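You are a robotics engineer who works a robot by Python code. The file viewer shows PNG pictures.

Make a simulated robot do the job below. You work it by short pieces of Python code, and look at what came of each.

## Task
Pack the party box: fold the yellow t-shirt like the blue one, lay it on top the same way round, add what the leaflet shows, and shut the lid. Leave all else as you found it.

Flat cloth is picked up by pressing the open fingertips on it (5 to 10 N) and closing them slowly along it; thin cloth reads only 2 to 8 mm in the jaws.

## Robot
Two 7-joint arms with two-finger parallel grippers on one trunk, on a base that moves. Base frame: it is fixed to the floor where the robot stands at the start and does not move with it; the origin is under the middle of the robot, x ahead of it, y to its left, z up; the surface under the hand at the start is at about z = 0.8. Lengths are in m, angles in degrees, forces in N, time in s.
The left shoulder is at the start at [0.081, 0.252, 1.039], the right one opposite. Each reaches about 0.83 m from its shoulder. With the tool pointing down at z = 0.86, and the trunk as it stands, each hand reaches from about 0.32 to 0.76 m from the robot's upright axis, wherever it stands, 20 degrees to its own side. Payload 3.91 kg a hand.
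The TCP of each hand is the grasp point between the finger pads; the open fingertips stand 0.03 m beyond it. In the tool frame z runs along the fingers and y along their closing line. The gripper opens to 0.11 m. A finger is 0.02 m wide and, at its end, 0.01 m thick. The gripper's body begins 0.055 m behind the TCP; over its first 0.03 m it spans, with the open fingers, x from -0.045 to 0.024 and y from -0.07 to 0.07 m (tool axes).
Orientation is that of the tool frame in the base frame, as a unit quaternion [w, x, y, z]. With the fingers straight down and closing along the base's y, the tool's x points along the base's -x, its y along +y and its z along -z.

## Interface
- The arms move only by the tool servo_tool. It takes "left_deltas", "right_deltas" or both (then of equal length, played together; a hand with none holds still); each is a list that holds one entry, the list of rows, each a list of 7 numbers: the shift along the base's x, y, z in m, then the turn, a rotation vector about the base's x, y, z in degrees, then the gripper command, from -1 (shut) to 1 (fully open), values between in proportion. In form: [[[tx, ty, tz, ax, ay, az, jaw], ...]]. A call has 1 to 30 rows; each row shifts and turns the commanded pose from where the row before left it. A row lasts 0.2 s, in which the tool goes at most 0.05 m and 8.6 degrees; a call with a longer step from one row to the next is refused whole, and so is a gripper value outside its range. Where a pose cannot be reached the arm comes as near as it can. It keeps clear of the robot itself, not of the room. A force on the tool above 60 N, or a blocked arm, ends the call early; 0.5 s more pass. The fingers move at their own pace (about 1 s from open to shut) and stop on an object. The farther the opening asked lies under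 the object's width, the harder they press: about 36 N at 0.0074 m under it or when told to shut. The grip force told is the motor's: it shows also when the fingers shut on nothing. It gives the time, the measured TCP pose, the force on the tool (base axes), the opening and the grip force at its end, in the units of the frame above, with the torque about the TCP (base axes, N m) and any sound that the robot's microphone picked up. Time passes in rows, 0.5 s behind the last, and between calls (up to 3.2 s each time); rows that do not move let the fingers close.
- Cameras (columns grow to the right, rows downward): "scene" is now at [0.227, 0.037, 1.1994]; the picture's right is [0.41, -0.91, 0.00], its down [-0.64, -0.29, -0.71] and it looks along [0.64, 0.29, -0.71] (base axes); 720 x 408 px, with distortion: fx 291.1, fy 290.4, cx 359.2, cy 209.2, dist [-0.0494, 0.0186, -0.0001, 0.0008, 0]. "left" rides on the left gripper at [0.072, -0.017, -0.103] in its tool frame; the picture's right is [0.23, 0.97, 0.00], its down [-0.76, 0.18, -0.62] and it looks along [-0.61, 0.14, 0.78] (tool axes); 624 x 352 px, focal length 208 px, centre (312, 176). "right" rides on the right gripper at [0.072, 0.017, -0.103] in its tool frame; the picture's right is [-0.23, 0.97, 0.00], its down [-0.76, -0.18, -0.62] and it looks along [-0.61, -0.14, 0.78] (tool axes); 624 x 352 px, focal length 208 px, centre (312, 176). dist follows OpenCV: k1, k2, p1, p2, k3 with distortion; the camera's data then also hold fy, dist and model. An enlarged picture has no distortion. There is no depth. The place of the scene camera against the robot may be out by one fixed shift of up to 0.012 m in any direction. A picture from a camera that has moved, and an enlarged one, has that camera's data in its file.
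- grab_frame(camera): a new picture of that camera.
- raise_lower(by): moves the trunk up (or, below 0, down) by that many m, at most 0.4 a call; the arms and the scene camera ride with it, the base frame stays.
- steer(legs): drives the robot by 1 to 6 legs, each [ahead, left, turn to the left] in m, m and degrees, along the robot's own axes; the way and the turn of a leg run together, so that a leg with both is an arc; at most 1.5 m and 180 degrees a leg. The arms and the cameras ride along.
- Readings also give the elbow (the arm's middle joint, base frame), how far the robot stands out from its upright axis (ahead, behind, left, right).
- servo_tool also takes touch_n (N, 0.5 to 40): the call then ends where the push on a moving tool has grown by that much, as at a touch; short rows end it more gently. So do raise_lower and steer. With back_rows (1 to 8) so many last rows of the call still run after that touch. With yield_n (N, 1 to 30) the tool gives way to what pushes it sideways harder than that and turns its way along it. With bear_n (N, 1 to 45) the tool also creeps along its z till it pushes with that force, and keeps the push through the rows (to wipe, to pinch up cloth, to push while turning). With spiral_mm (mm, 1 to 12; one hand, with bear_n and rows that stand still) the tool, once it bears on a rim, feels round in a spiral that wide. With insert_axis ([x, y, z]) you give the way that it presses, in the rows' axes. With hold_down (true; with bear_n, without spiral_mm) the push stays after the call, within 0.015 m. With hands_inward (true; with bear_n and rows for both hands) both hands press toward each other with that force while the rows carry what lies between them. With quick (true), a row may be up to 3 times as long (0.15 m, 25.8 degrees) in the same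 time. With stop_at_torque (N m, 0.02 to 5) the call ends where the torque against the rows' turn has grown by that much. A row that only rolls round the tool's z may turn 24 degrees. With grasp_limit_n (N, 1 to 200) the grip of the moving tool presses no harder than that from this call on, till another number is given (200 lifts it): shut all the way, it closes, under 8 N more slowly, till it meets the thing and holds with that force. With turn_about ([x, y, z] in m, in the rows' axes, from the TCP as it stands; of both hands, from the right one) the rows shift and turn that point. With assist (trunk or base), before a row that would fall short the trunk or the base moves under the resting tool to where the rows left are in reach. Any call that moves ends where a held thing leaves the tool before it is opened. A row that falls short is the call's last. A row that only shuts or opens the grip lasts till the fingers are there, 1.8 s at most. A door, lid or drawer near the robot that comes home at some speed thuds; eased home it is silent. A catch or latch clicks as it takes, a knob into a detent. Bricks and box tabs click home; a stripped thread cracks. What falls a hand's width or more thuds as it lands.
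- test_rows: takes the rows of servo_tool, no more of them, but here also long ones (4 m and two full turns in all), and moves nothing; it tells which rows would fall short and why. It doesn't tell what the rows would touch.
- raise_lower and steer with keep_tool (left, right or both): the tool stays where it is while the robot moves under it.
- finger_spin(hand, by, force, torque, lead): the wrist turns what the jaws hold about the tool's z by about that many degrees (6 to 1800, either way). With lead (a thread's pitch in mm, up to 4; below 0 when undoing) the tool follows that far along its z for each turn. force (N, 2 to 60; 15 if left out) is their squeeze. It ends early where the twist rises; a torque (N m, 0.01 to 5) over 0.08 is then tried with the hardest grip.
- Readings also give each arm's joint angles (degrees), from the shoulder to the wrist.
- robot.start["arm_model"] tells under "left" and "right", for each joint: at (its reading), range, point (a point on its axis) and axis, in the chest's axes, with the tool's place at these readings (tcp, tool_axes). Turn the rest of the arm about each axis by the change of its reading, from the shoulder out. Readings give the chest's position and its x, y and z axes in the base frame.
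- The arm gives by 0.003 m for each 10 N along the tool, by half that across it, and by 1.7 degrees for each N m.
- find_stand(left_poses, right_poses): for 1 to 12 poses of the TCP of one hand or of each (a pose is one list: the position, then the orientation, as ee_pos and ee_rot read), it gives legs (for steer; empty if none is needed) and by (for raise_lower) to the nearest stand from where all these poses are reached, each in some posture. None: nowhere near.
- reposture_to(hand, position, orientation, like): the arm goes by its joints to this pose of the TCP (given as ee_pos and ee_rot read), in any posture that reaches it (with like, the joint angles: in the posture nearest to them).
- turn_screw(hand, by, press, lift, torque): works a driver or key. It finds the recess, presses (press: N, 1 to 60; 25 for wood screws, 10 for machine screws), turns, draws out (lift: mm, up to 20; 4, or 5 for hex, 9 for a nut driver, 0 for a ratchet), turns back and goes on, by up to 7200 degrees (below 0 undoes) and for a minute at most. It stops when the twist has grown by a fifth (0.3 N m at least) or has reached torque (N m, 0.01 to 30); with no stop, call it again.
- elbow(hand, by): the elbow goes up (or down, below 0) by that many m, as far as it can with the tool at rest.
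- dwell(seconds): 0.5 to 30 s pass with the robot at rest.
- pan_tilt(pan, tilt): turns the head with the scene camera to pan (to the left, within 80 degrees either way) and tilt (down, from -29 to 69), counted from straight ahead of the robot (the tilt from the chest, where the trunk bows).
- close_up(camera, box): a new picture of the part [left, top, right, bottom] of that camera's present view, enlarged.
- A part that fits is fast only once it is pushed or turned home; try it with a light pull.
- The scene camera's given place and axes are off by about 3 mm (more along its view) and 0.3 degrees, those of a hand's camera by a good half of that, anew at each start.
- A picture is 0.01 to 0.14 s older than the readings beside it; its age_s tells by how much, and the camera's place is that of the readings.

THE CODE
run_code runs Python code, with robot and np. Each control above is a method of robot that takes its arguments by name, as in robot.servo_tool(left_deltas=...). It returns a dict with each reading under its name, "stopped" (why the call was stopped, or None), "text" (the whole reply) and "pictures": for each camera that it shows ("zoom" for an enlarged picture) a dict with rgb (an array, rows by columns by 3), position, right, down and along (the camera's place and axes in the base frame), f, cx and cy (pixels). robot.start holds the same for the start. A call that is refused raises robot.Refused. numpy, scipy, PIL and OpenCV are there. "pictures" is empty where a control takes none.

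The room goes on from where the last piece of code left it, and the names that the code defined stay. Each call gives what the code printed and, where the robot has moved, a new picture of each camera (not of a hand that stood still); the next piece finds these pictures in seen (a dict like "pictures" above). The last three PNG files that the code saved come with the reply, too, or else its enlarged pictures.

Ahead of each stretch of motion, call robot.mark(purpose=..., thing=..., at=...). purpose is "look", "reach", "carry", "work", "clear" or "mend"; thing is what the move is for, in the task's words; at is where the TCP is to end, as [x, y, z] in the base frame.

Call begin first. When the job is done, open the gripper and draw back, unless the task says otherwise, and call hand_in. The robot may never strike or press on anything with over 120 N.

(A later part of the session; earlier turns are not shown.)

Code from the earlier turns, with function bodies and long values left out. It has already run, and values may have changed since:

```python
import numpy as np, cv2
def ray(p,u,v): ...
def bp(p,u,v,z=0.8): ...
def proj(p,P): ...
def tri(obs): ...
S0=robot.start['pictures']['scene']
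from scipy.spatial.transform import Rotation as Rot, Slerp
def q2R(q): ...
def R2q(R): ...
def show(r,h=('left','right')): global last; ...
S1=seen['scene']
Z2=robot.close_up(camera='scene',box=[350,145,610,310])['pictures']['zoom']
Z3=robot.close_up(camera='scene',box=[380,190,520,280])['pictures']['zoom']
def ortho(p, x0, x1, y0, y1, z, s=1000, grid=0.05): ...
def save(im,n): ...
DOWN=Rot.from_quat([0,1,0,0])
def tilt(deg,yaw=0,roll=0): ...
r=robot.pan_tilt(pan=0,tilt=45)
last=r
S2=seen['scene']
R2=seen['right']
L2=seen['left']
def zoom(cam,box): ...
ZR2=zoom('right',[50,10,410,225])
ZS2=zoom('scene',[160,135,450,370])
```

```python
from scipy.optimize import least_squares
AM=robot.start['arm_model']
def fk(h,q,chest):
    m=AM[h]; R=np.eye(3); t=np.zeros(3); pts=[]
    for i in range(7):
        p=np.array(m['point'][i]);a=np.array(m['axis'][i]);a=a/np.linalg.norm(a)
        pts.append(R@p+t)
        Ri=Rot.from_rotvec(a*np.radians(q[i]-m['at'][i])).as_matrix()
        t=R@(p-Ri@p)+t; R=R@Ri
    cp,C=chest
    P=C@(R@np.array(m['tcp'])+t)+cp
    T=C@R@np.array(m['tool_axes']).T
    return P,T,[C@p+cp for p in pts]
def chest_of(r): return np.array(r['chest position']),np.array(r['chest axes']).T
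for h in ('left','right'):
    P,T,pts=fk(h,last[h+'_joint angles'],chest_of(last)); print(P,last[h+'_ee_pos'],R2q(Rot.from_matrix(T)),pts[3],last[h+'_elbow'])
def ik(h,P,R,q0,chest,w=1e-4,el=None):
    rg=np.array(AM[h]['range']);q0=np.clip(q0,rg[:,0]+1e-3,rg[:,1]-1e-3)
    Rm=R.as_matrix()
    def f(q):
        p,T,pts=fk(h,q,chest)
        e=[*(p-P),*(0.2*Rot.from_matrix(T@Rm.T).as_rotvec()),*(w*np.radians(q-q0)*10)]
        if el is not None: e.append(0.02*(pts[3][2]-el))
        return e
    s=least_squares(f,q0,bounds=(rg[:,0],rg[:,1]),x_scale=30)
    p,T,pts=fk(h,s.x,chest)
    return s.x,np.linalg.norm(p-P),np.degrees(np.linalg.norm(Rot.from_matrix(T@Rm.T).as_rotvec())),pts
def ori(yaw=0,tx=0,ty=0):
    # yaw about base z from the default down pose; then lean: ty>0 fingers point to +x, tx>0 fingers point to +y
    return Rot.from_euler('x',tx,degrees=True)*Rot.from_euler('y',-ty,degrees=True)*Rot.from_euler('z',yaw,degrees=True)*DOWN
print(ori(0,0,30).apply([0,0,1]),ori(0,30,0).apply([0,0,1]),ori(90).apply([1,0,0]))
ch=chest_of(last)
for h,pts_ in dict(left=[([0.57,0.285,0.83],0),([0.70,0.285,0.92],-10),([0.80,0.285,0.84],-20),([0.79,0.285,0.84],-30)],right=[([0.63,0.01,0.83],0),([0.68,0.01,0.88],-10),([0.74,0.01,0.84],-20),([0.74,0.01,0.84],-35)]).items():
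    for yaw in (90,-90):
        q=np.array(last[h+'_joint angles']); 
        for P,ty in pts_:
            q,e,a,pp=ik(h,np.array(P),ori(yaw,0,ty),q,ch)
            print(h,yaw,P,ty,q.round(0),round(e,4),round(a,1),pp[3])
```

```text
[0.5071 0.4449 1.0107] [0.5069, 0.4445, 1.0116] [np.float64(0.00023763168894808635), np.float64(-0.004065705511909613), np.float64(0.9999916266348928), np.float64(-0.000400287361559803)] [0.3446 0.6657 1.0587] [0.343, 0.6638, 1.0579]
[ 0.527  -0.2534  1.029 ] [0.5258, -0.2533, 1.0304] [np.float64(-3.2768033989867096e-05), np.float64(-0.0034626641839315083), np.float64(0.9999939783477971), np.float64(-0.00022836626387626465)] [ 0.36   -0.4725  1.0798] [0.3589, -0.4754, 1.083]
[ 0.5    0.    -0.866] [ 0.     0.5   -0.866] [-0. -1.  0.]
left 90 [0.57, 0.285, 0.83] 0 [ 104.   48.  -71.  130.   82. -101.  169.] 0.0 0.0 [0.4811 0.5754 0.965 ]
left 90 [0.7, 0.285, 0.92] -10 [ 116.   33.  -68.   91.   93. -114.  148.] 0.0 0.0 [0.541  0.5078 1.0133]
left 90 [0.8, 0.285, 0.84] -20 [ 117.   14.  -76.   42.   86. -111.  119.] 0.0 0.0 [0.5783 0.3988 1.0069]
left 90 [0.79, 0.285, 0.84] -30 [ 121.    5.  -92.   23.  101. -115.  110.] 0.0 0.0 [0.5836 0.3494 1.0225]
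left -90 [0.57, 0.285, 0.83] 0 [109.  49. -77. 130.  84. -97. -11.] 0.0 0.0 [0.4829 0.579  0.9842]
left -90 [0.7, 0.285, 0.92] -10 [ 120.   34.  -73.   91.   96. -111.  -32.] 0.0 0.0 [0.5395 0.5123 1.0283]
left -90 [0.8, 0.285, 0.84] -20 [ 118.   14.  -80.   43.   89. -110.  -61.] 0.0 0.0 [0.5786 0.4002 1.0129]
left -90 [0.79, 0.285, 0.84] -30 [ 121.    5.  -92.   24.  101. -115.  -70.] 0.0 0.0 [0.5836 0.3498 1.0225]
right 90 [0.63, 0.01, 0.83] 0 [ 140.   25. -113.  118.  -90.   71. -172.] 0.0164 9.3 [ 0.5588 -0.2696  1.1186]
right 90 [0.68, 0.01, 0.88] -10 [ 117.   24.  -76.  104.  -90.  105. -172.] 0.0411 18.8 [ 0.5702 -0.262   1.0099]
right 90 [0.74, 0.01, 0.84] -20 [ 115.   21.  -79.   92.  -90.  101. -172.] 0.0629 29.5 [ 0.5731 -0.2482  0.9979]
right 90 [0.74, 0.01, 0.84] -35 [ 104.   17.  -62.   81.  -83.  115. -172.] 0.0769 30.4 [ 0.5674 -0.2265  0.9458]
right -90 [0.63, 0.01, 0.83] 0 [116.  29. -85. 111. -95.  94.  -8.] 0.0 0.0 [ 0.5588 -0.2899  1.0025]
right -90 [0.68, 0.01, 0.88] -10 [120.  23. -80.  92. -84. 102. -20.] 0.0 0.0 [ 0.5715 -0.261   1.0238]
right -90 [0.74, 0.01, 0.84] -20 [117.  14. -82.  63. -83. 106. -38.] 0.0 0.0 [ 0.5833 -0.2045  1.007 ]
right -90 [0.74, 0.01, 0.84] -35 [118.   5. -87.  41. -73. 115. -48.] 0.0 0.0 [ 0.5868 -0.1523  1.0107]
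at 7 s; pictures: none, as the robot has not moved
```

```python
from scipy.interpolate import PchipInterpolator, CubicSpline
def jaw(w): return float(np.clip(w/0.055-1,-1,1))
JAW={'left':1.0,'right':1.0}
def pose(h): return np.array(last[h+'_ee_pos']),q2R(last[h+'_ee_rot'])
def tipof(h):
    p,R=pose(h); return p+R.apply([0,0,0.03])
def T(tip,R): return np.array(tip,float)-R.apply([0,0,0.03])
def mkrows(h,wps,n,ease=True,ts=None,start=None):
    # wps: list of (pos,R,jaw); smooth path from the present pose
    p0,R0_=pose(h) if start is None else start[:2]
    j0=JAW[h] if start is None else start[2]
    P=np.array([p0]+[np.array(w[0],float) for w in wps]);Rs=Rot.concatenate([R0_]+[w[1] for w in wps]);J=np.array([j0]+[w[2] for w in wps])
    if ts is None:
        seg=np.maximum(np.linalg.norm(np.diff(P,axis=0),axis=1)/0.05,np.degrees((Rs[1:]*Rs[:-1].inv()).magnitude())/8.6)+1e-3
        ts=np.r_[0,np.cumsum(seg)]/seg.sum()
    else: ts=np.r_[0,ts]
    u=np.arange(n+1)/n
    if ease: u=u-0.6*np.sin(2*np.pi*u)/(2*np.pi)
    u=np.clip(u,0,1); ts[-1]=1
    Pi=PchipInterpolator(ts,P)(u) if len(ts)>2 else P[0]+np.outer(u,P[1]-P[0])
    Ri=Slerp(ts,Rs)(u); Ji=np.interp(u,ts,J)
    rows=[];jl=j0
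    for i in range(1,n+1):
        j=Ji[i]
        if abs(j-jl)<0.06 or (abs(j-J[-1])<0.06 and j!=J[-1]): j=jl if abs(j-jl)<0.06 and abs(j-J[-1])>1e-9 else J[-1]
        jl=j
        rows.append([*map(float,Pi[i]-Pi[i-1]),*map(float,np.degrees((Ri[i]*Ri[i-1].inv()).as_rotvec())),float(j)])
    return rows
def okrows(rows): 
    a=np.array(rows); return np.linalg.norm(a[:,:3],axis=1).max()<0.0495 and np.linalg.norm(a[:,3:6],axis=1).max()<8.5
def plan(L=None,R=None,n=None,ts=None,ease=True):
    for k in range(n or 2,121):
        d={}
        if L: d['left_deltas']=[mkrows('left',L,k,ease,ts)]
        if R: d['right_deltas']=[mkrows('right',R,k,ease,ts)]
        if all(okrows(v[0]) for v in d.values()): return d
def test(d):
    n=len(list(d.values())[0][0])
    if n>30:
        k=int(np.ceil(n/30)); dd={}
        for key,v in d.items():
            a=np.array(v[0]); out=[]
            for i in range(0,n,k):
                b=a[i:i+k]; Rr=Rot.identity()
                for x in b: Rr=Rot.from_rotvec(np.radians(x[3:6]))*Rr
                out.append([*map(float,b[:,:3].sum(0)),*map(float,np.degrees(Rr.as_rotvec())),float(b[-1,6])])
            dd[key]=[out]
        d=dd
    t=robot.test_rows(**d)['text']; print(n,'rows:',t); return t.startswith('every row is in reach')
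def run(d,**kw):
    n=len(list(d.values())[0][0])
    for i in range(0,n,30):
        r=robot.servo_tool(**{k:[v[0][i:i+30]] for k,v in d.items()},**kw)
        if r['stopped']: break
    for k,v in d.items(): JAW[k.split('_')[0]]=v[0][-1][6]
    show(r,[k.split('_')[0] for k in d]); return r
D=ori()
d=plan(L=[([0.535,0.34,0.94],D,jaw(0.05)),([0.546,0.306,0.852],D,jaw(0.034))],R=[([0.60,-0.03,0.97],D,jaw(0.06)),([0.619,0.015,0.852],D,jaw(0.04))],n=12,ts=[0.6,1])
if test(d):
    robot.mark(purpose='reach',thing='yellow t-shirt',at=[0.619,0.015,0.83])
    r=run(d)
```

```text
12 rows: every row is in reach
t 9.7 stopped None
left [0.5463, 0.3072, 0.8504] [0.0, 0.001, 1.0, 0.001] F [-0.5, 0.0, -1.1] open 0.0347 0.1 J [112.0, 54.4, -77.4, 135.4, 87.7, -97.1, 79.6] el [0.4627, 0.6, 1.0051]
right [0.6193, 0.0173, 0.8518] [0.0, 0.0, 1.0, 0.0] F [0.1, 0.0, -0.1] open 0.0398 0.0 J [125.9, 28.0, -92.8, 112.6, -88.8, 87.6, -95.0] el [0.5628, -0.2865, 1.054]
  > left joints allow a turn about the tool's z of: [250.0, -90.0]
  > right joints allow a turn about the tool's z of: [270.0, -70.0]
at 10 s; pictures: scene, right, left
```

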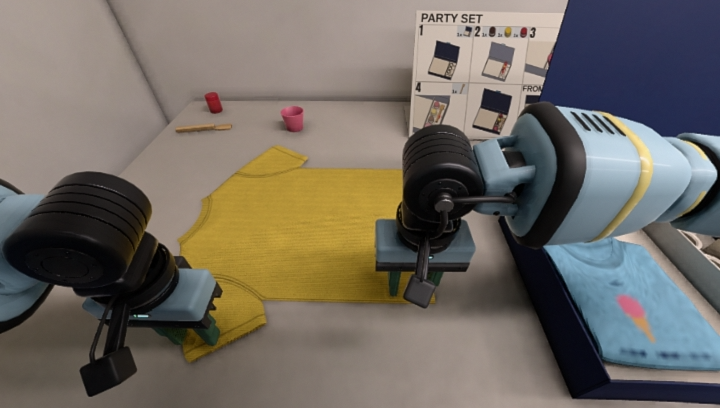

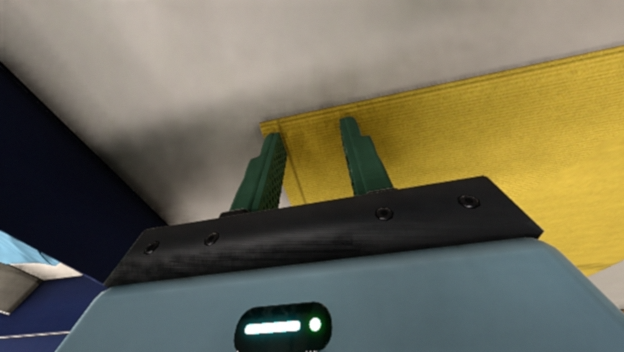

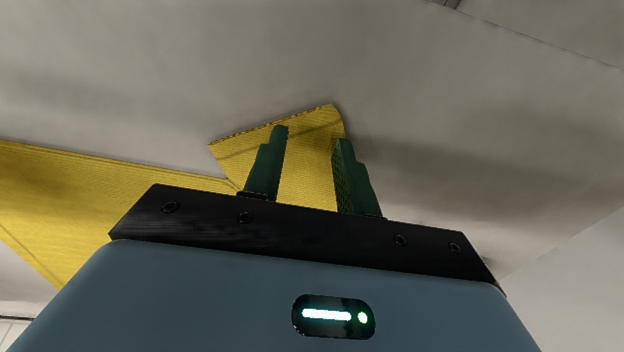

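```python
def draw_tips(p,h,z,scale=2,opening=None,tip=None):
    im=cv2.resize(p['rgb'],None,fx=scale,fy=scale,interpolation=cv2.INTER_CUBIC)
    P,R=pose(h); w=(opening or last[h+'_opening'])/2
    t=tipof(h) if tip is None else np.array(tip)
    for s in (-1,1):
        c=np.array([t+R.apply([a,s*(w+b),0]) for a,b in ((-.01,0),(.01,0),(.01,.01),(-.01,.01))])
        cv2.polylines(im,[((proj(p,c)+.5)*scale).astype(np.int32)],True,(255,0,0),1)
        c[:,2]=z
        cv2.polylines(im,[((proj(p,c)+.5)*scale).astype(np.int32)],True,(0,0,255),1)
    return im
save(draw_tips(seen['left'],'left',0.802),'a.png');save(draw_tips(seen['right'],'right',0.802),'b.png')
print(tri([(seen['right'],260,123),(S2,435,303),(R2,470,93)]),tri([(seen['left'],331,103),(S2,187,362),(L2,219,66)]))
```

```text
(array([ 0.607 , -0.0188,  0.7999]), [0.003363239971547369, 0.004403244367464592, 0.0013172796726465099]) (array([0.5224, 0.3176, 0.7997]), [0.0016677469437752202, 0.0014947257557144447, 0.0010022945411238338])
at 10 s; pictures: a.png, b.png
```

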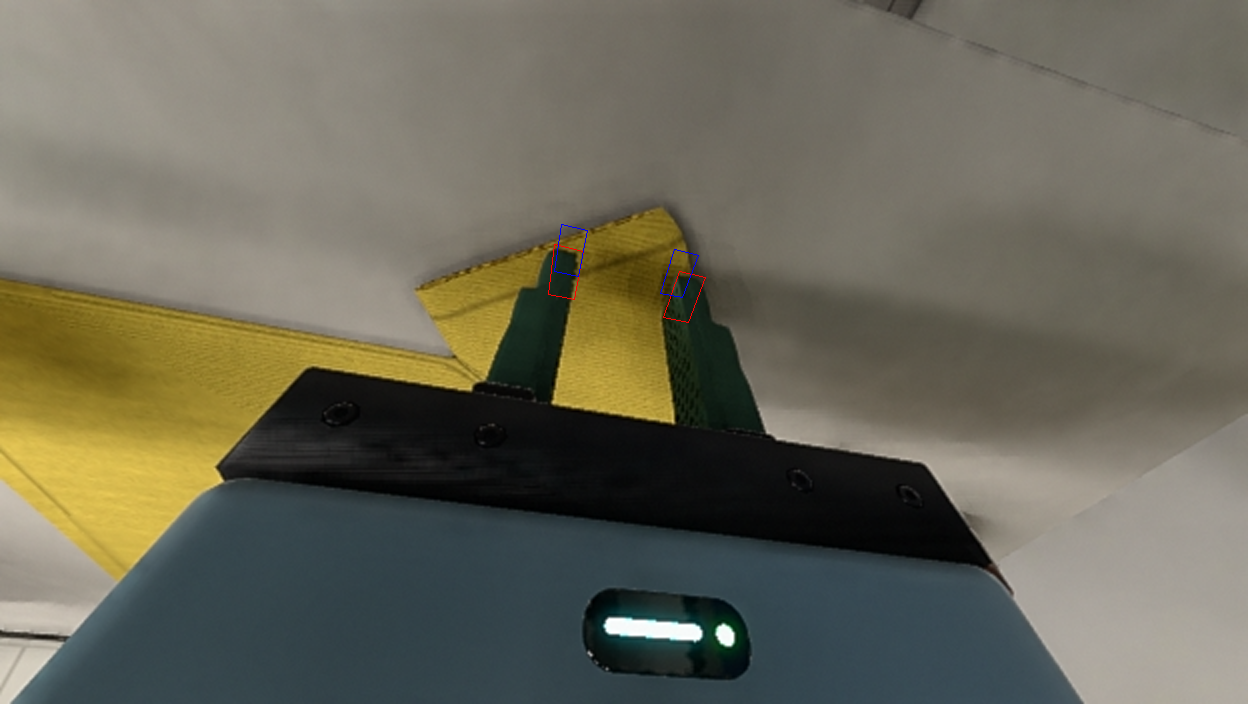

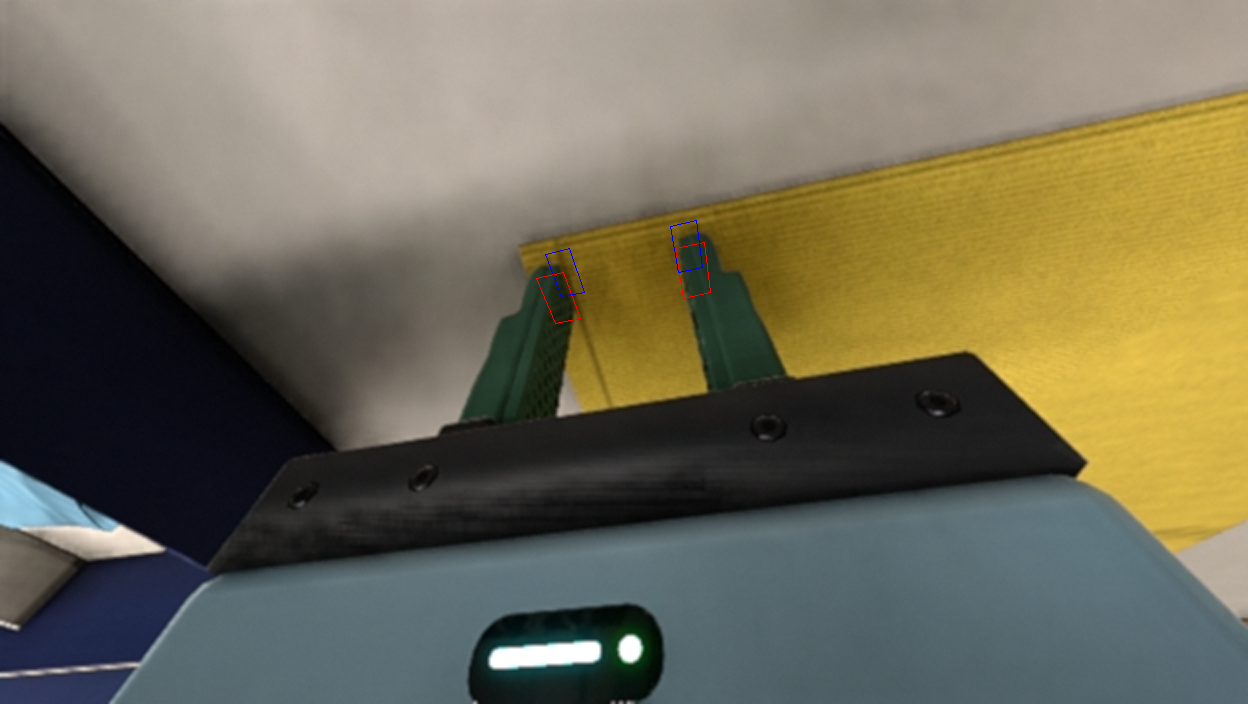

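```python
robot.mark(purpose='work',thing='yellow t-shirt',at=[0.619,0.034,0.83])
d=plan(L=[([0.549,0.307,0.836],D,JAW['left'])],R=[([0.619,0.016,0.836],D,JAW['right'])],n=2)
r=run(d)
def pinch_rows(w0,shift=(0,0,0),n=7,pre=4):
    rows=[[0,0,0,0,0,0,jaw(w0)]]*pre
    for i in range(1,n+1): rows.append([*map(float,np.array(shift)/n),0,0,0,jaw(w0*(1-i/n))])
    rows.append([0,0,0,0,0,0,-1])
    return rows
d=dict(left_deltas=[pinch_rows(0.034)],right_deltas=[pinch_rows(0.04,(0,0.016,0))])
r=run(d,bear_n=7)
```

```text
t 10.6 stopped None
left [0.5488, 0.3058, 0.8365] [0.0, 0.001, 1.0, 0.001] F [0.0, 0.2, 0.9] open 0.0347 0.1 J [110.2, 54.3, -78.5, 134.8, 85.1, -96.0, 79.0] el [0.4647, 0.5997, 0.9998]
right [0.6204, 0.0131, 0.8364] [0.001, 0.0, 1.0, 0.0] F [0.0, -0.7, 0.2] open 0.0398 0.0 J [124.4, 28.6, -93.9, 112.9, -90.7, 86.5, -95.2] el [0.5603, -0.2885, 1.0448]
  > left joints allow a turn about the tool's z of: [250.0, -90.0]
  > right joints allow a turn about the tool's z of: [260.0, -70.0]
t 13.2 stopped None
left [0.5482, 0.3056, 0.8334] [0.001, 0.0, 1.0, -0.004] F [0.3, -1.2, 3.8] open 0.0041 9.4 J [109.4, 54.7, -78.5, 135.0, 84.2, -95.2, 78.7] el [0.4591, 0.6011, 0.9956]
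right [0.6195, 0.03, 0.8331] [0.003, 0.001, 1.0, 0.001] F [-0.3, -2.0, 7.2] open 0.006 7.7 J [123.7, 25.8, -93.8, 111.2, -91.4, 86.3, -94.0] el [0.5683, -0.2717, 1.0407]
  > left joints allow a turn about the tool's z of: [250.0, -90.0]
  > right joints allow a turn about the tool's z of: [260.0, -70.0]
at 13 s; pictures: scene, right, left
```

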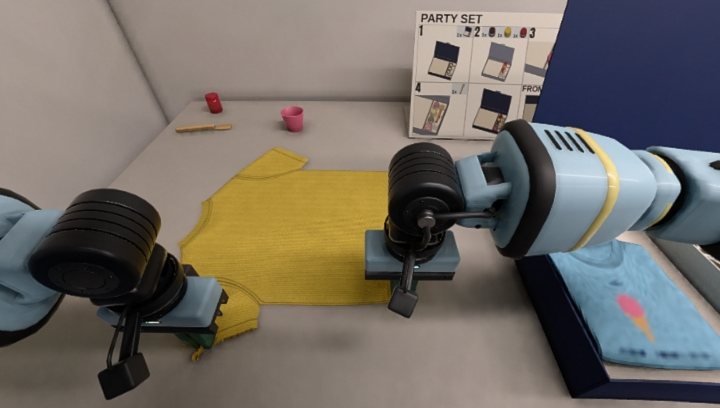

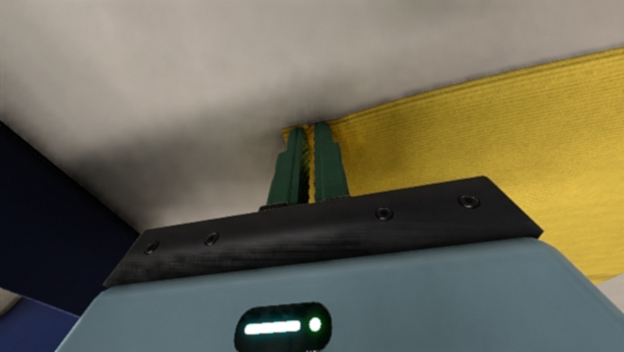

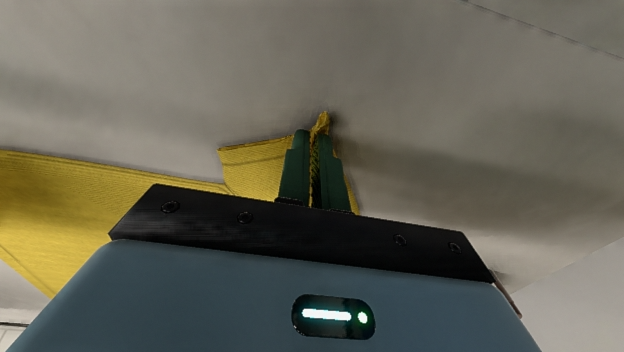

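```python
save(zoom('left',[250,90,390,210])['rgb'],'a.png');save(zoom('right',[250,90,390,210])['rgb'],'b.png')
ZS3=zoom('scene',[160,135,450,370])
save(ortho(ZS3,0.48,1.08,-0.08,0.52,0.803,1500),'c.png')
```

```text
at 13 s; pictures: a.png, b.png, c.png
```

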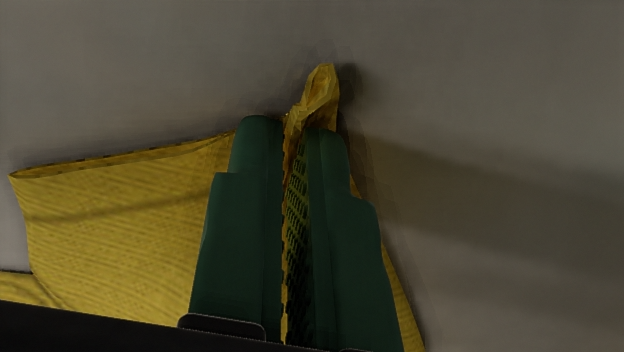

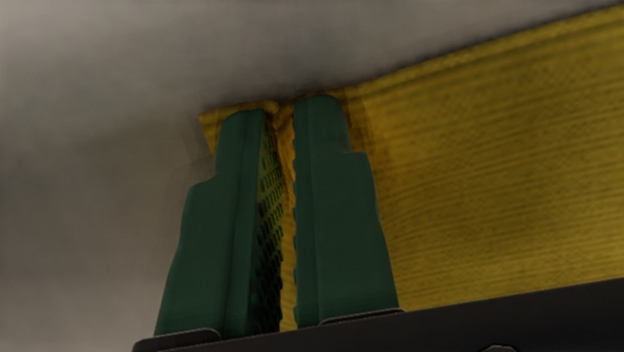

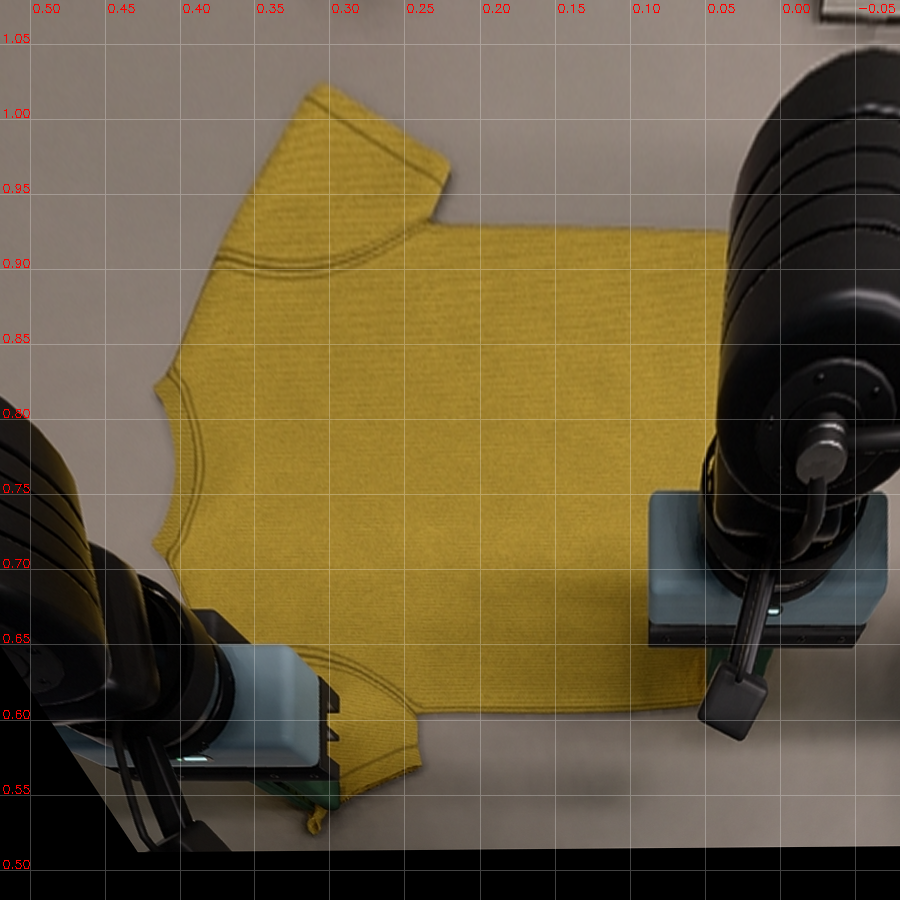

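```python
def arc(h,end,peak,R1,k=8,j=-1):
    t0=tipof(h);R0_=pose(h)[1];end=np.array(end,float);sl=Slerp([0,1],Rot.concatenate([R0_,R1]));w=[]
    for i in range(1,k+1):
        s=i/k; a=np.pi*s; f=0.5*(1-np.cos(a))*0.6+0.4*s
        t=t0+(end-t0)*f; t[2]+=peak*np.sin(a)
        Ri=sl(s); w.append((T(t,Ri),Ri,j))
    return w
d=plan(L=arc('left',[0.783,0.303,0.825],0.08,ori(0,0,-20)),R=arc('right',[0.710,0.031,0.82],0.03,ori(0,0,-30)),n=18,ts=np.arange(1,9)/8)
if test(d):
    robot.mark(purpose='work',thing='yellow t-shirt',at=[0.725,0.031,0.846])
    r=run(d)
```

```text
18 rows: every row is in reach
t 17.4 stopped None
left [0.7933, 0.303, 0.8509] [-0.174, 0.0, 0.985, 0.002] F [-0.1, -0.1, -0.1] open 0.0041 9.6 J [122.8, 18.5, -89.8, 47.7, 99.3, -107.0, 30.3] el [0.5753, 0.426, 1.0357]
right [0.7249, 0.0294, 0.8421] [-0.26, -0.001, 0.966, -0.002] F [0.3, -0.3, -0.2] open 0.006 7.4 J [122.1, 7.7, -93.2, 53.7, -67.0, 107.1, -130.9] el [0.5871, -0.1738, 1.029]
  > left joints allow a turn about the tool's z of: [200.0, -140.0]
  > right joints allow a turn about the tool's z of: [320.0, -40.0]
at 17 s; pictures: scene, right, left
```

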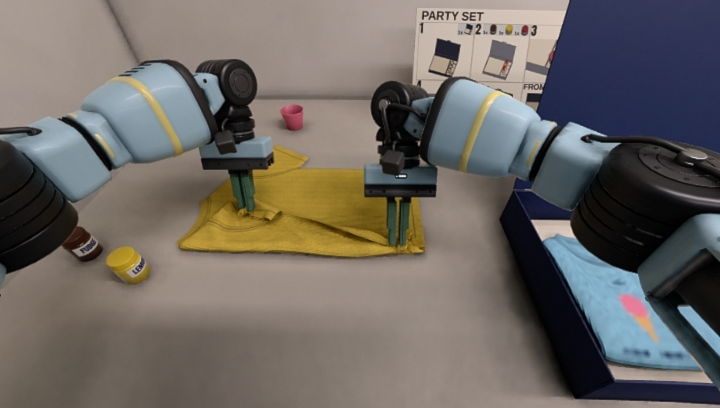

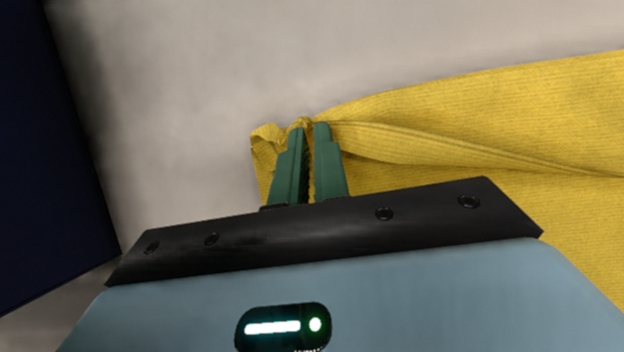

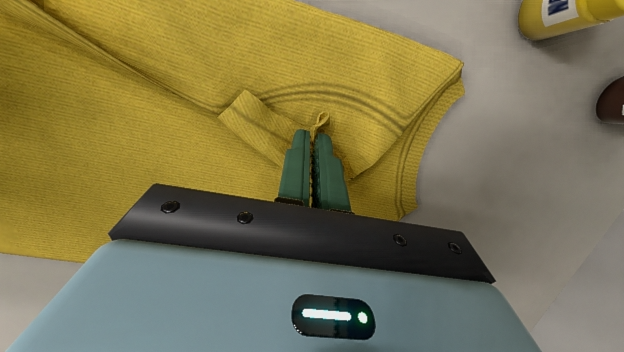

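```python
ZS=zoom('scene',[160,135,450,300])
save(ZS['rgb'],'a.png')
save(ortho(ZS,0.58,1.08,-0.08,0.52,0.803,1500),'b.png')
save(zoom('right',[220,70,460,210])['rgb'],'c.png')
print(tipof('left'),tipof('right'))
```

```text
[0.783  0.3031 0.8227] [0.7098 0.0293 0.8162]
at 17 s; pictures: a.png, b.png, c.png
```

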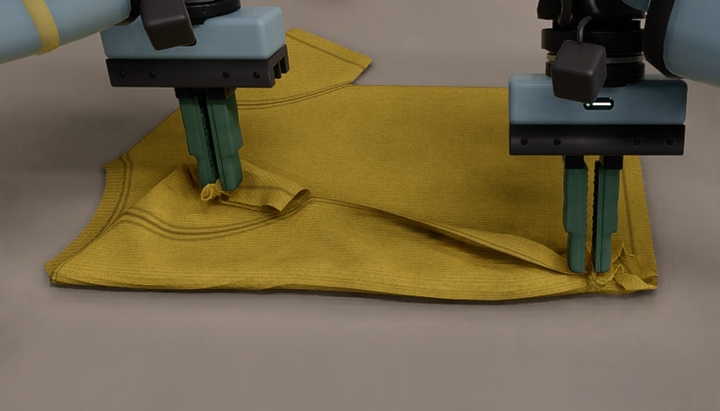

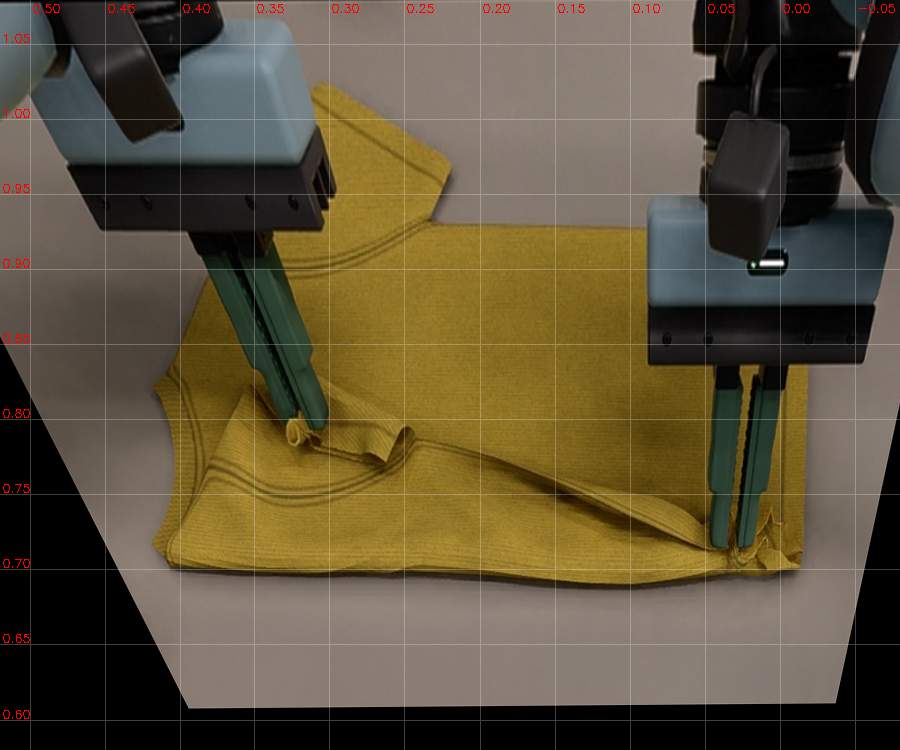

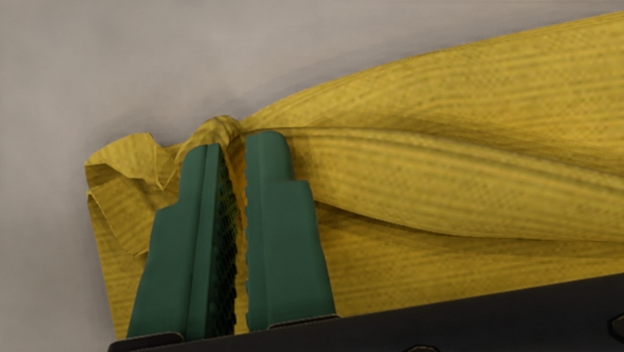

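```python
robot.mark(purpose='mend',thing='yellow t-shirt',at=[0.618,0.03,0.836])
d=plan(L=arc('left',[0.547,0.3056,0.806],0.08,D),R=arc('right',[0.617,0.030,0.806],0.035,D),n=16,ts=np.arange(1,9)/8)
if test(d):
    r=run(d)
    def spread_rows(w1,shift=(0,0,0),n=6,pre=2):
        rows=[[0,0,0,0,0,0,-1]]*pre
        for i in range(1,n+1): rows.append([*map(float,np.array(shift)/n),0,0,0,jaw(0.005+(w1-0.005)*i/n)])
        return rows
    ZS=zoom('scene',[160,135,450,370])
    save(ortho(ZS,0.48,1.08,-0.08,0.52,0.803,1500),'c.png')
```

```text
16 rows: every row is in reach
t 21.0 stopped None
left [0.5462, 0.3057, 0.8354] [-0.003, 0.0, 1.0, 0.002] F [-0.3, 0.2, 0.0] open 0.0041 9.4 J [121.6, 55.0, -91.0, 135.1, 87.6, -89.2, 79.9] el [0.4625, 0.6018, 1.0309]
right [0.6161, 0.0322, 0.8355] [-0.001, 0.0, 1.0, 0.002] F [-0.1, -1.3, -0.4] open 0.0055 7.4 J [126.3, 25.5, -95.5, 111.5, -89.1, 84.9, -93.8] el [0.5668, -0.2738, 1.0528]
  > left joints allow a turn about the tool's z of: [250.0, -90.0]
  > right joints allow a turn about the tool's z of: [270.0, -70.0]
at 21 s; pictures: scene, right, left, c.png
```

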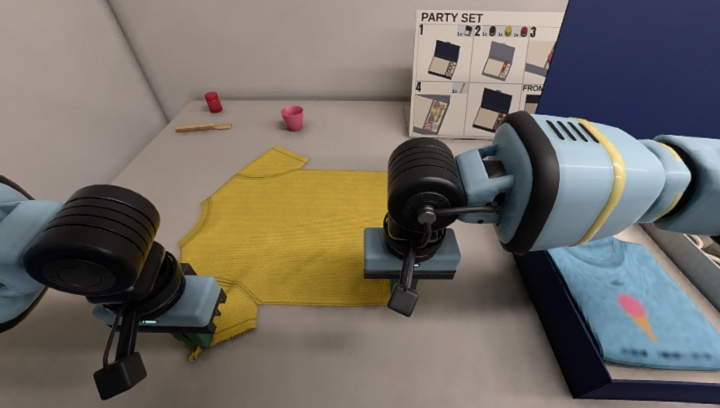

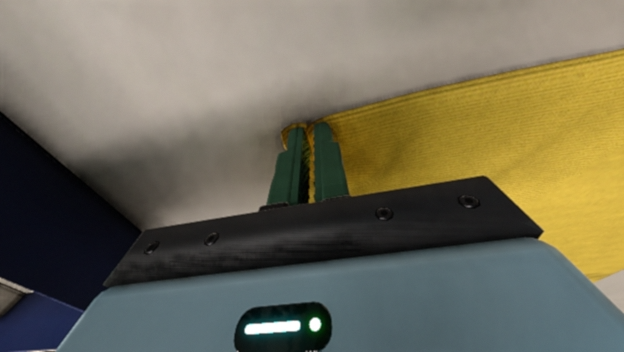

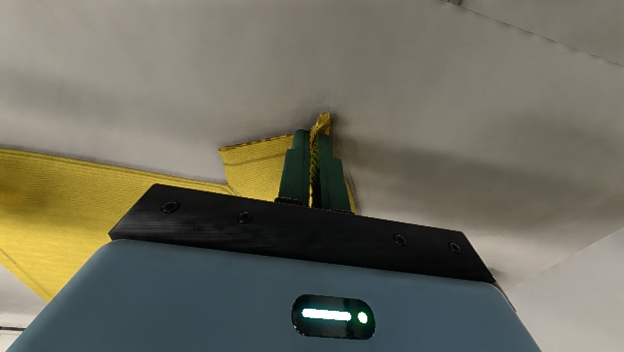

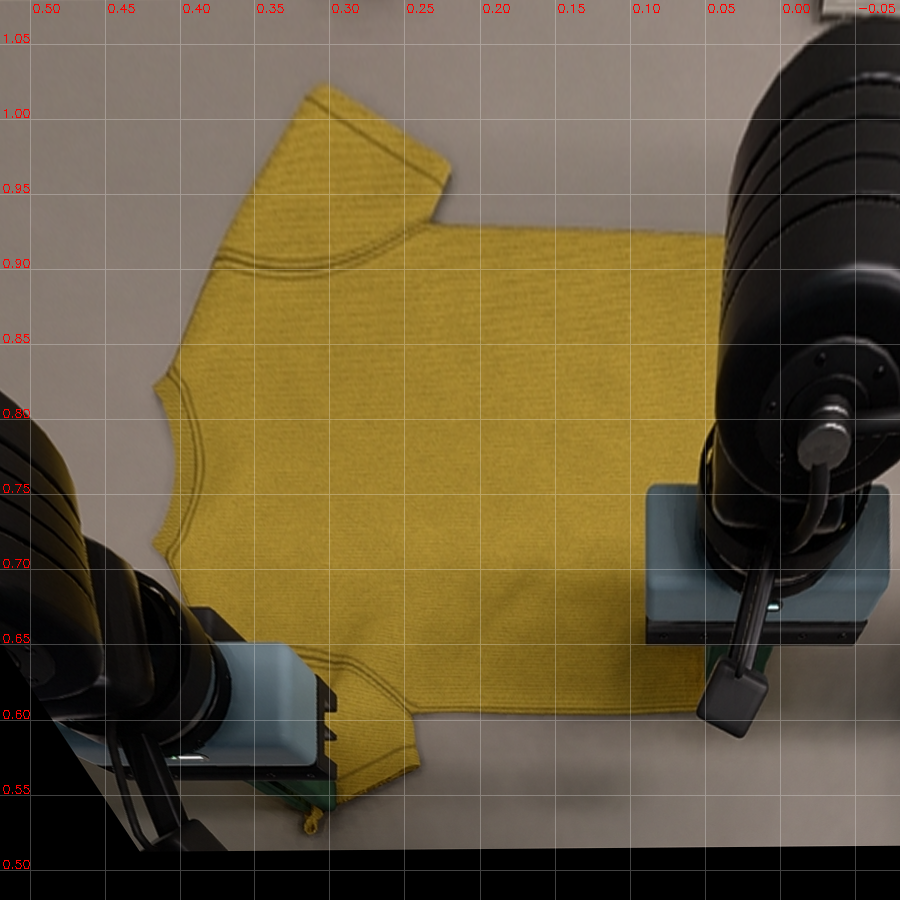

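```python
rl=[[0,0,-0.0015,0,0,0,-1]]+[[0,0,0,0,0,0,jaw(0.004+0.028*i/5)] for i in range(1,6)]+[[0,0,0,0,0,0,jaw(0.032)]]
rr=[[0,0,-0.0015,0,0,0,-1]]+[[0,-0.0032,0,0,0,0,jaw(0.006+0.032*i/5)] for i in range(1,6)]+[[0,0,0,0,0,0,jaw(0.038)]]
r=run(dict(left_deltas=[rl],right_deltas=[rr]))
Y=ori(-90)
pl,pr=pose('left')[0],pose('right')[0]
d=plan(L=[(pl+[0,0,0.018],ori(-3),jaw(0.032)),([0.545,0.308,0.853],Y,jaw(0.028))],R=[(pr+[0,0,0.018],ori(-3),jaw(0.038)),([0.624,0.005,0.853],Y,jaw(0.028))],ts=[0.2,1],ease=False)
if test(d): r=run(d)
save(draw_tips(robot.grab_frame(camera='left')['pictures']['left'],'left',0.802),'a.png');save(draw_tips(robot.grab_frame(camera='right')['pictures']['right'],'right',0.802),'b.png')
```

```text
t 22.9 stopped None
left [0.5461, 0.306, 0.8344] [-0.003, -0.001, 1.0, 0.002] F [0.1, -0.6, 0.0] open 0.0314 0.1 J [121.4, 55.0, -91.1, 134.9, 87.5, -89.1, 79.7] el [0.4625, 0.6018, 1.0309]
right [0.6176, 0.0157, 0.8348] [0.0, 0.0, 1.0, 0.002] F [-0.7, 0.1, -0.5] open 0.0382 0.0 J [126.1, 28.4, -95.6, 113.2, -89.5, 84.9, -94.9] el [0.5605, -0.288, 1.0507]
  > left joints allow a turn about the tool's z of: [250.0, -90.0]
  > right joints allow a turn about the tool's z of: [270.0, -70.0]
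13 rows: every row is in reach
t 26.1 stopped None
left [0.5468, 0.3067, 0.8526] [0.0, 0.708, 0.706, -0.004] F [0.7, -0.3, -0.6] open 0.0274 0.1 J [122.6, 55.6, -88.6, 135.2, 90.5, -90.6, -11.0] el [0.4619, 0.6043, 1.0365]
right [0.6235, 0.0049, 0.8519] [-0.002, 0.707, 0.707, -0.001] F [0.0, -0.4, -0.2] open 0.028 0.1 J [129.6, 29.8, -96.6, 112.7, -86.2, 84.5, -7.0] el [0.5577, -0.2957, 1.0686]
  > left joints allow a turn about the tool's z of: [160.0, -180.0]
  > right joints allow a turn about the tool's z of: [180.0, -160.0]
at 26 s; pictures: scene, right, left, a.png, b.png
```

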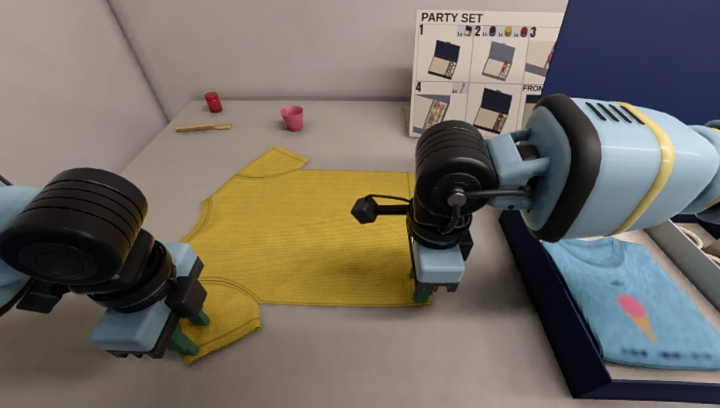

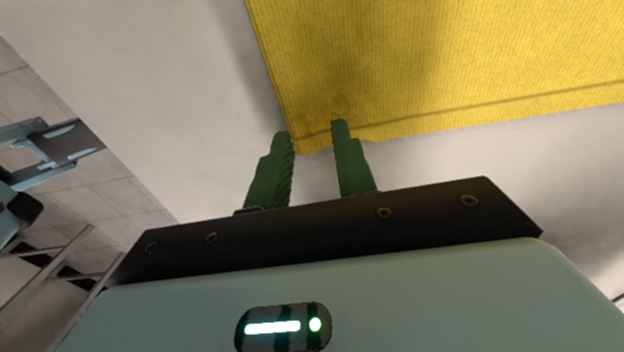

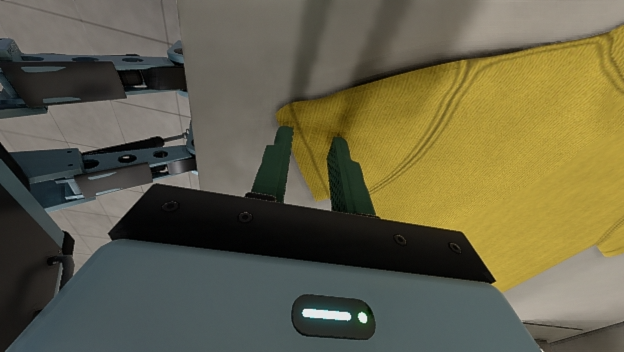

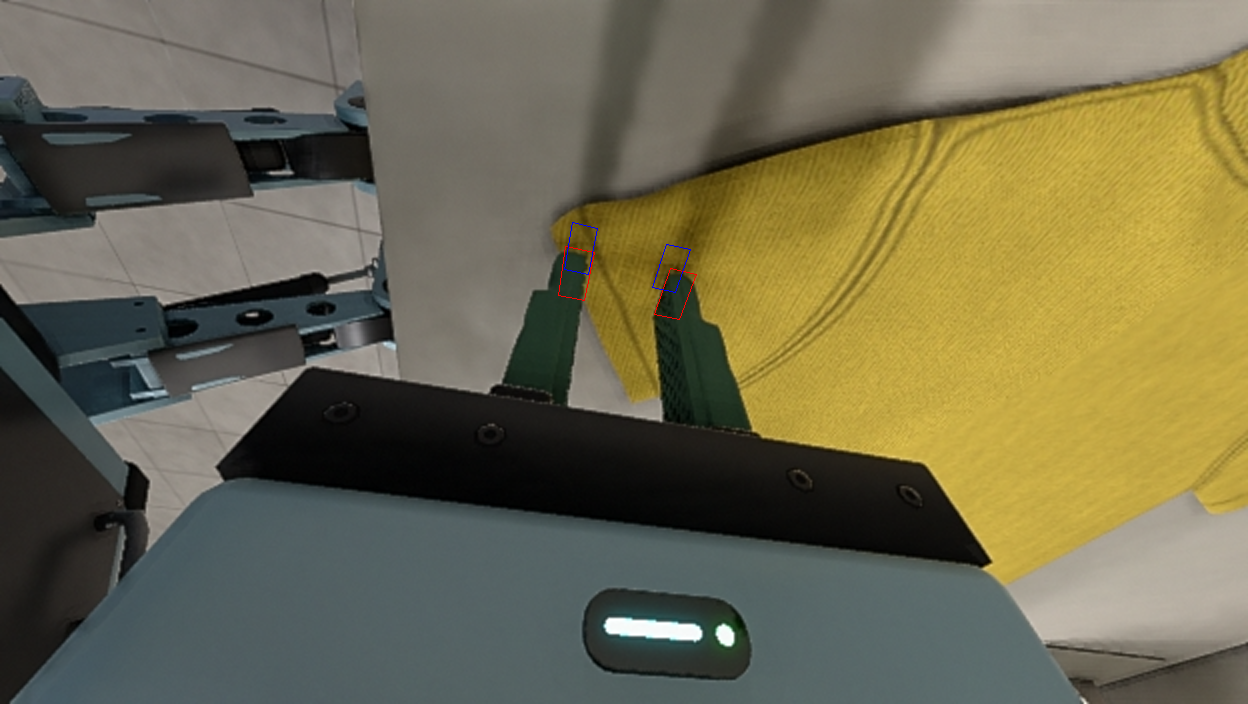

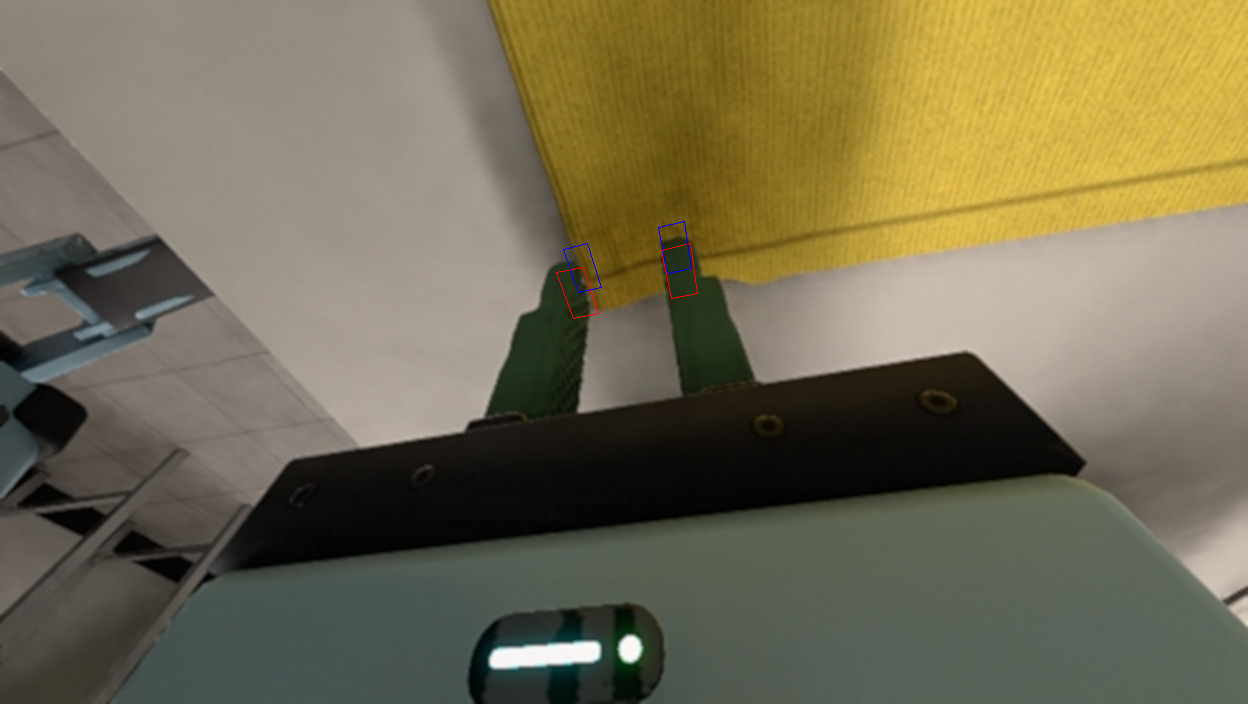

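```python
robot.mark(purpose='work',thing='yellow t-shirt',at=[0.636,0.005,0.833])
d=plan(L=[([0.544,0.309,0.835],Y,jaw(0.028))],R=[([0.624,0.006,0.835],Y,jaw(0.028))],n=2)
r=run(d)
d=dict(left_deltas=[pinch_rows(0.028,(0.011,0,0),n=6,pre=4)],right_deltas=[pinch_rows(0.028,(0.011,0,0),n=6,pre=4)])
r=run(d,bear_n=7)
save(zoom('left',[250,90,390,210])['rgb'],'a.png');save(zoom('right',[250,90,390,210])['rgb'],'b.png')
ZS=zoom('scene',[160,135,450,370])
save(ortho(ZS,0.48,1.08,-0.08,0.52,0.803,1500),'c.png')
```

```text
t 27.0 stopped None
left [0.5435, 0.3106, 0.8348] [0.0, 0.708, 0.706, 0.002] F [0.4, 0.4, 0.7] open 0.0274 0.0 J [120.5, 56.1, -90.0, 136.1, 86.9, -89.6, -10.5] el [0.4605, 0.6042, 1.0306]
right [0.6224, 0.0051, 0.8356] [0.001, 0.707, 0.707, 0.003] F [-0.5, -0.1, 0.0] open 0.028 0.0 J [128.1, 29.7, -97.7, 113.1, -88.7, 83.2, -6.5] el [0.5561, -0.2935, 1.0605]
  > left joints allow a turn about the tool's z of: [160.0, -180.0]
  > right joints allow a turn about the tool's z of: [180.0, -160.0]
t 29.3 stopped None
left [0.5525, 0.3107, 0.8328] [0.001, 0.707, 0.707, 0.002] F [-1.9, 0.1, 6.6] open 0.0017 35.8 J [120.0, 55.5, -89.9, 134.1, 86.4, -89.5, -11.9] el [0.4606, 0.6022, 1.0289]
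right [0.6329, 0.0063, 0.8323] [-0.002, 0.707, 0.707, 0.003] F [-2.6, 0.0, 7.1] open 0.0039 12.1 J [127.3, 29.2, -97.7, 110.6, -88.9, 83.1, -8.4] el [0.5571, -0.2919, 1.0584]
  > left joints allow a turn about the tool's z of: [160.0, -180.0]
  > right joints allow a turn about the tool's z of: [180.0, -160.0]
at 30 s; pictures: scene, right, left, a.png, b.png, c.png
```

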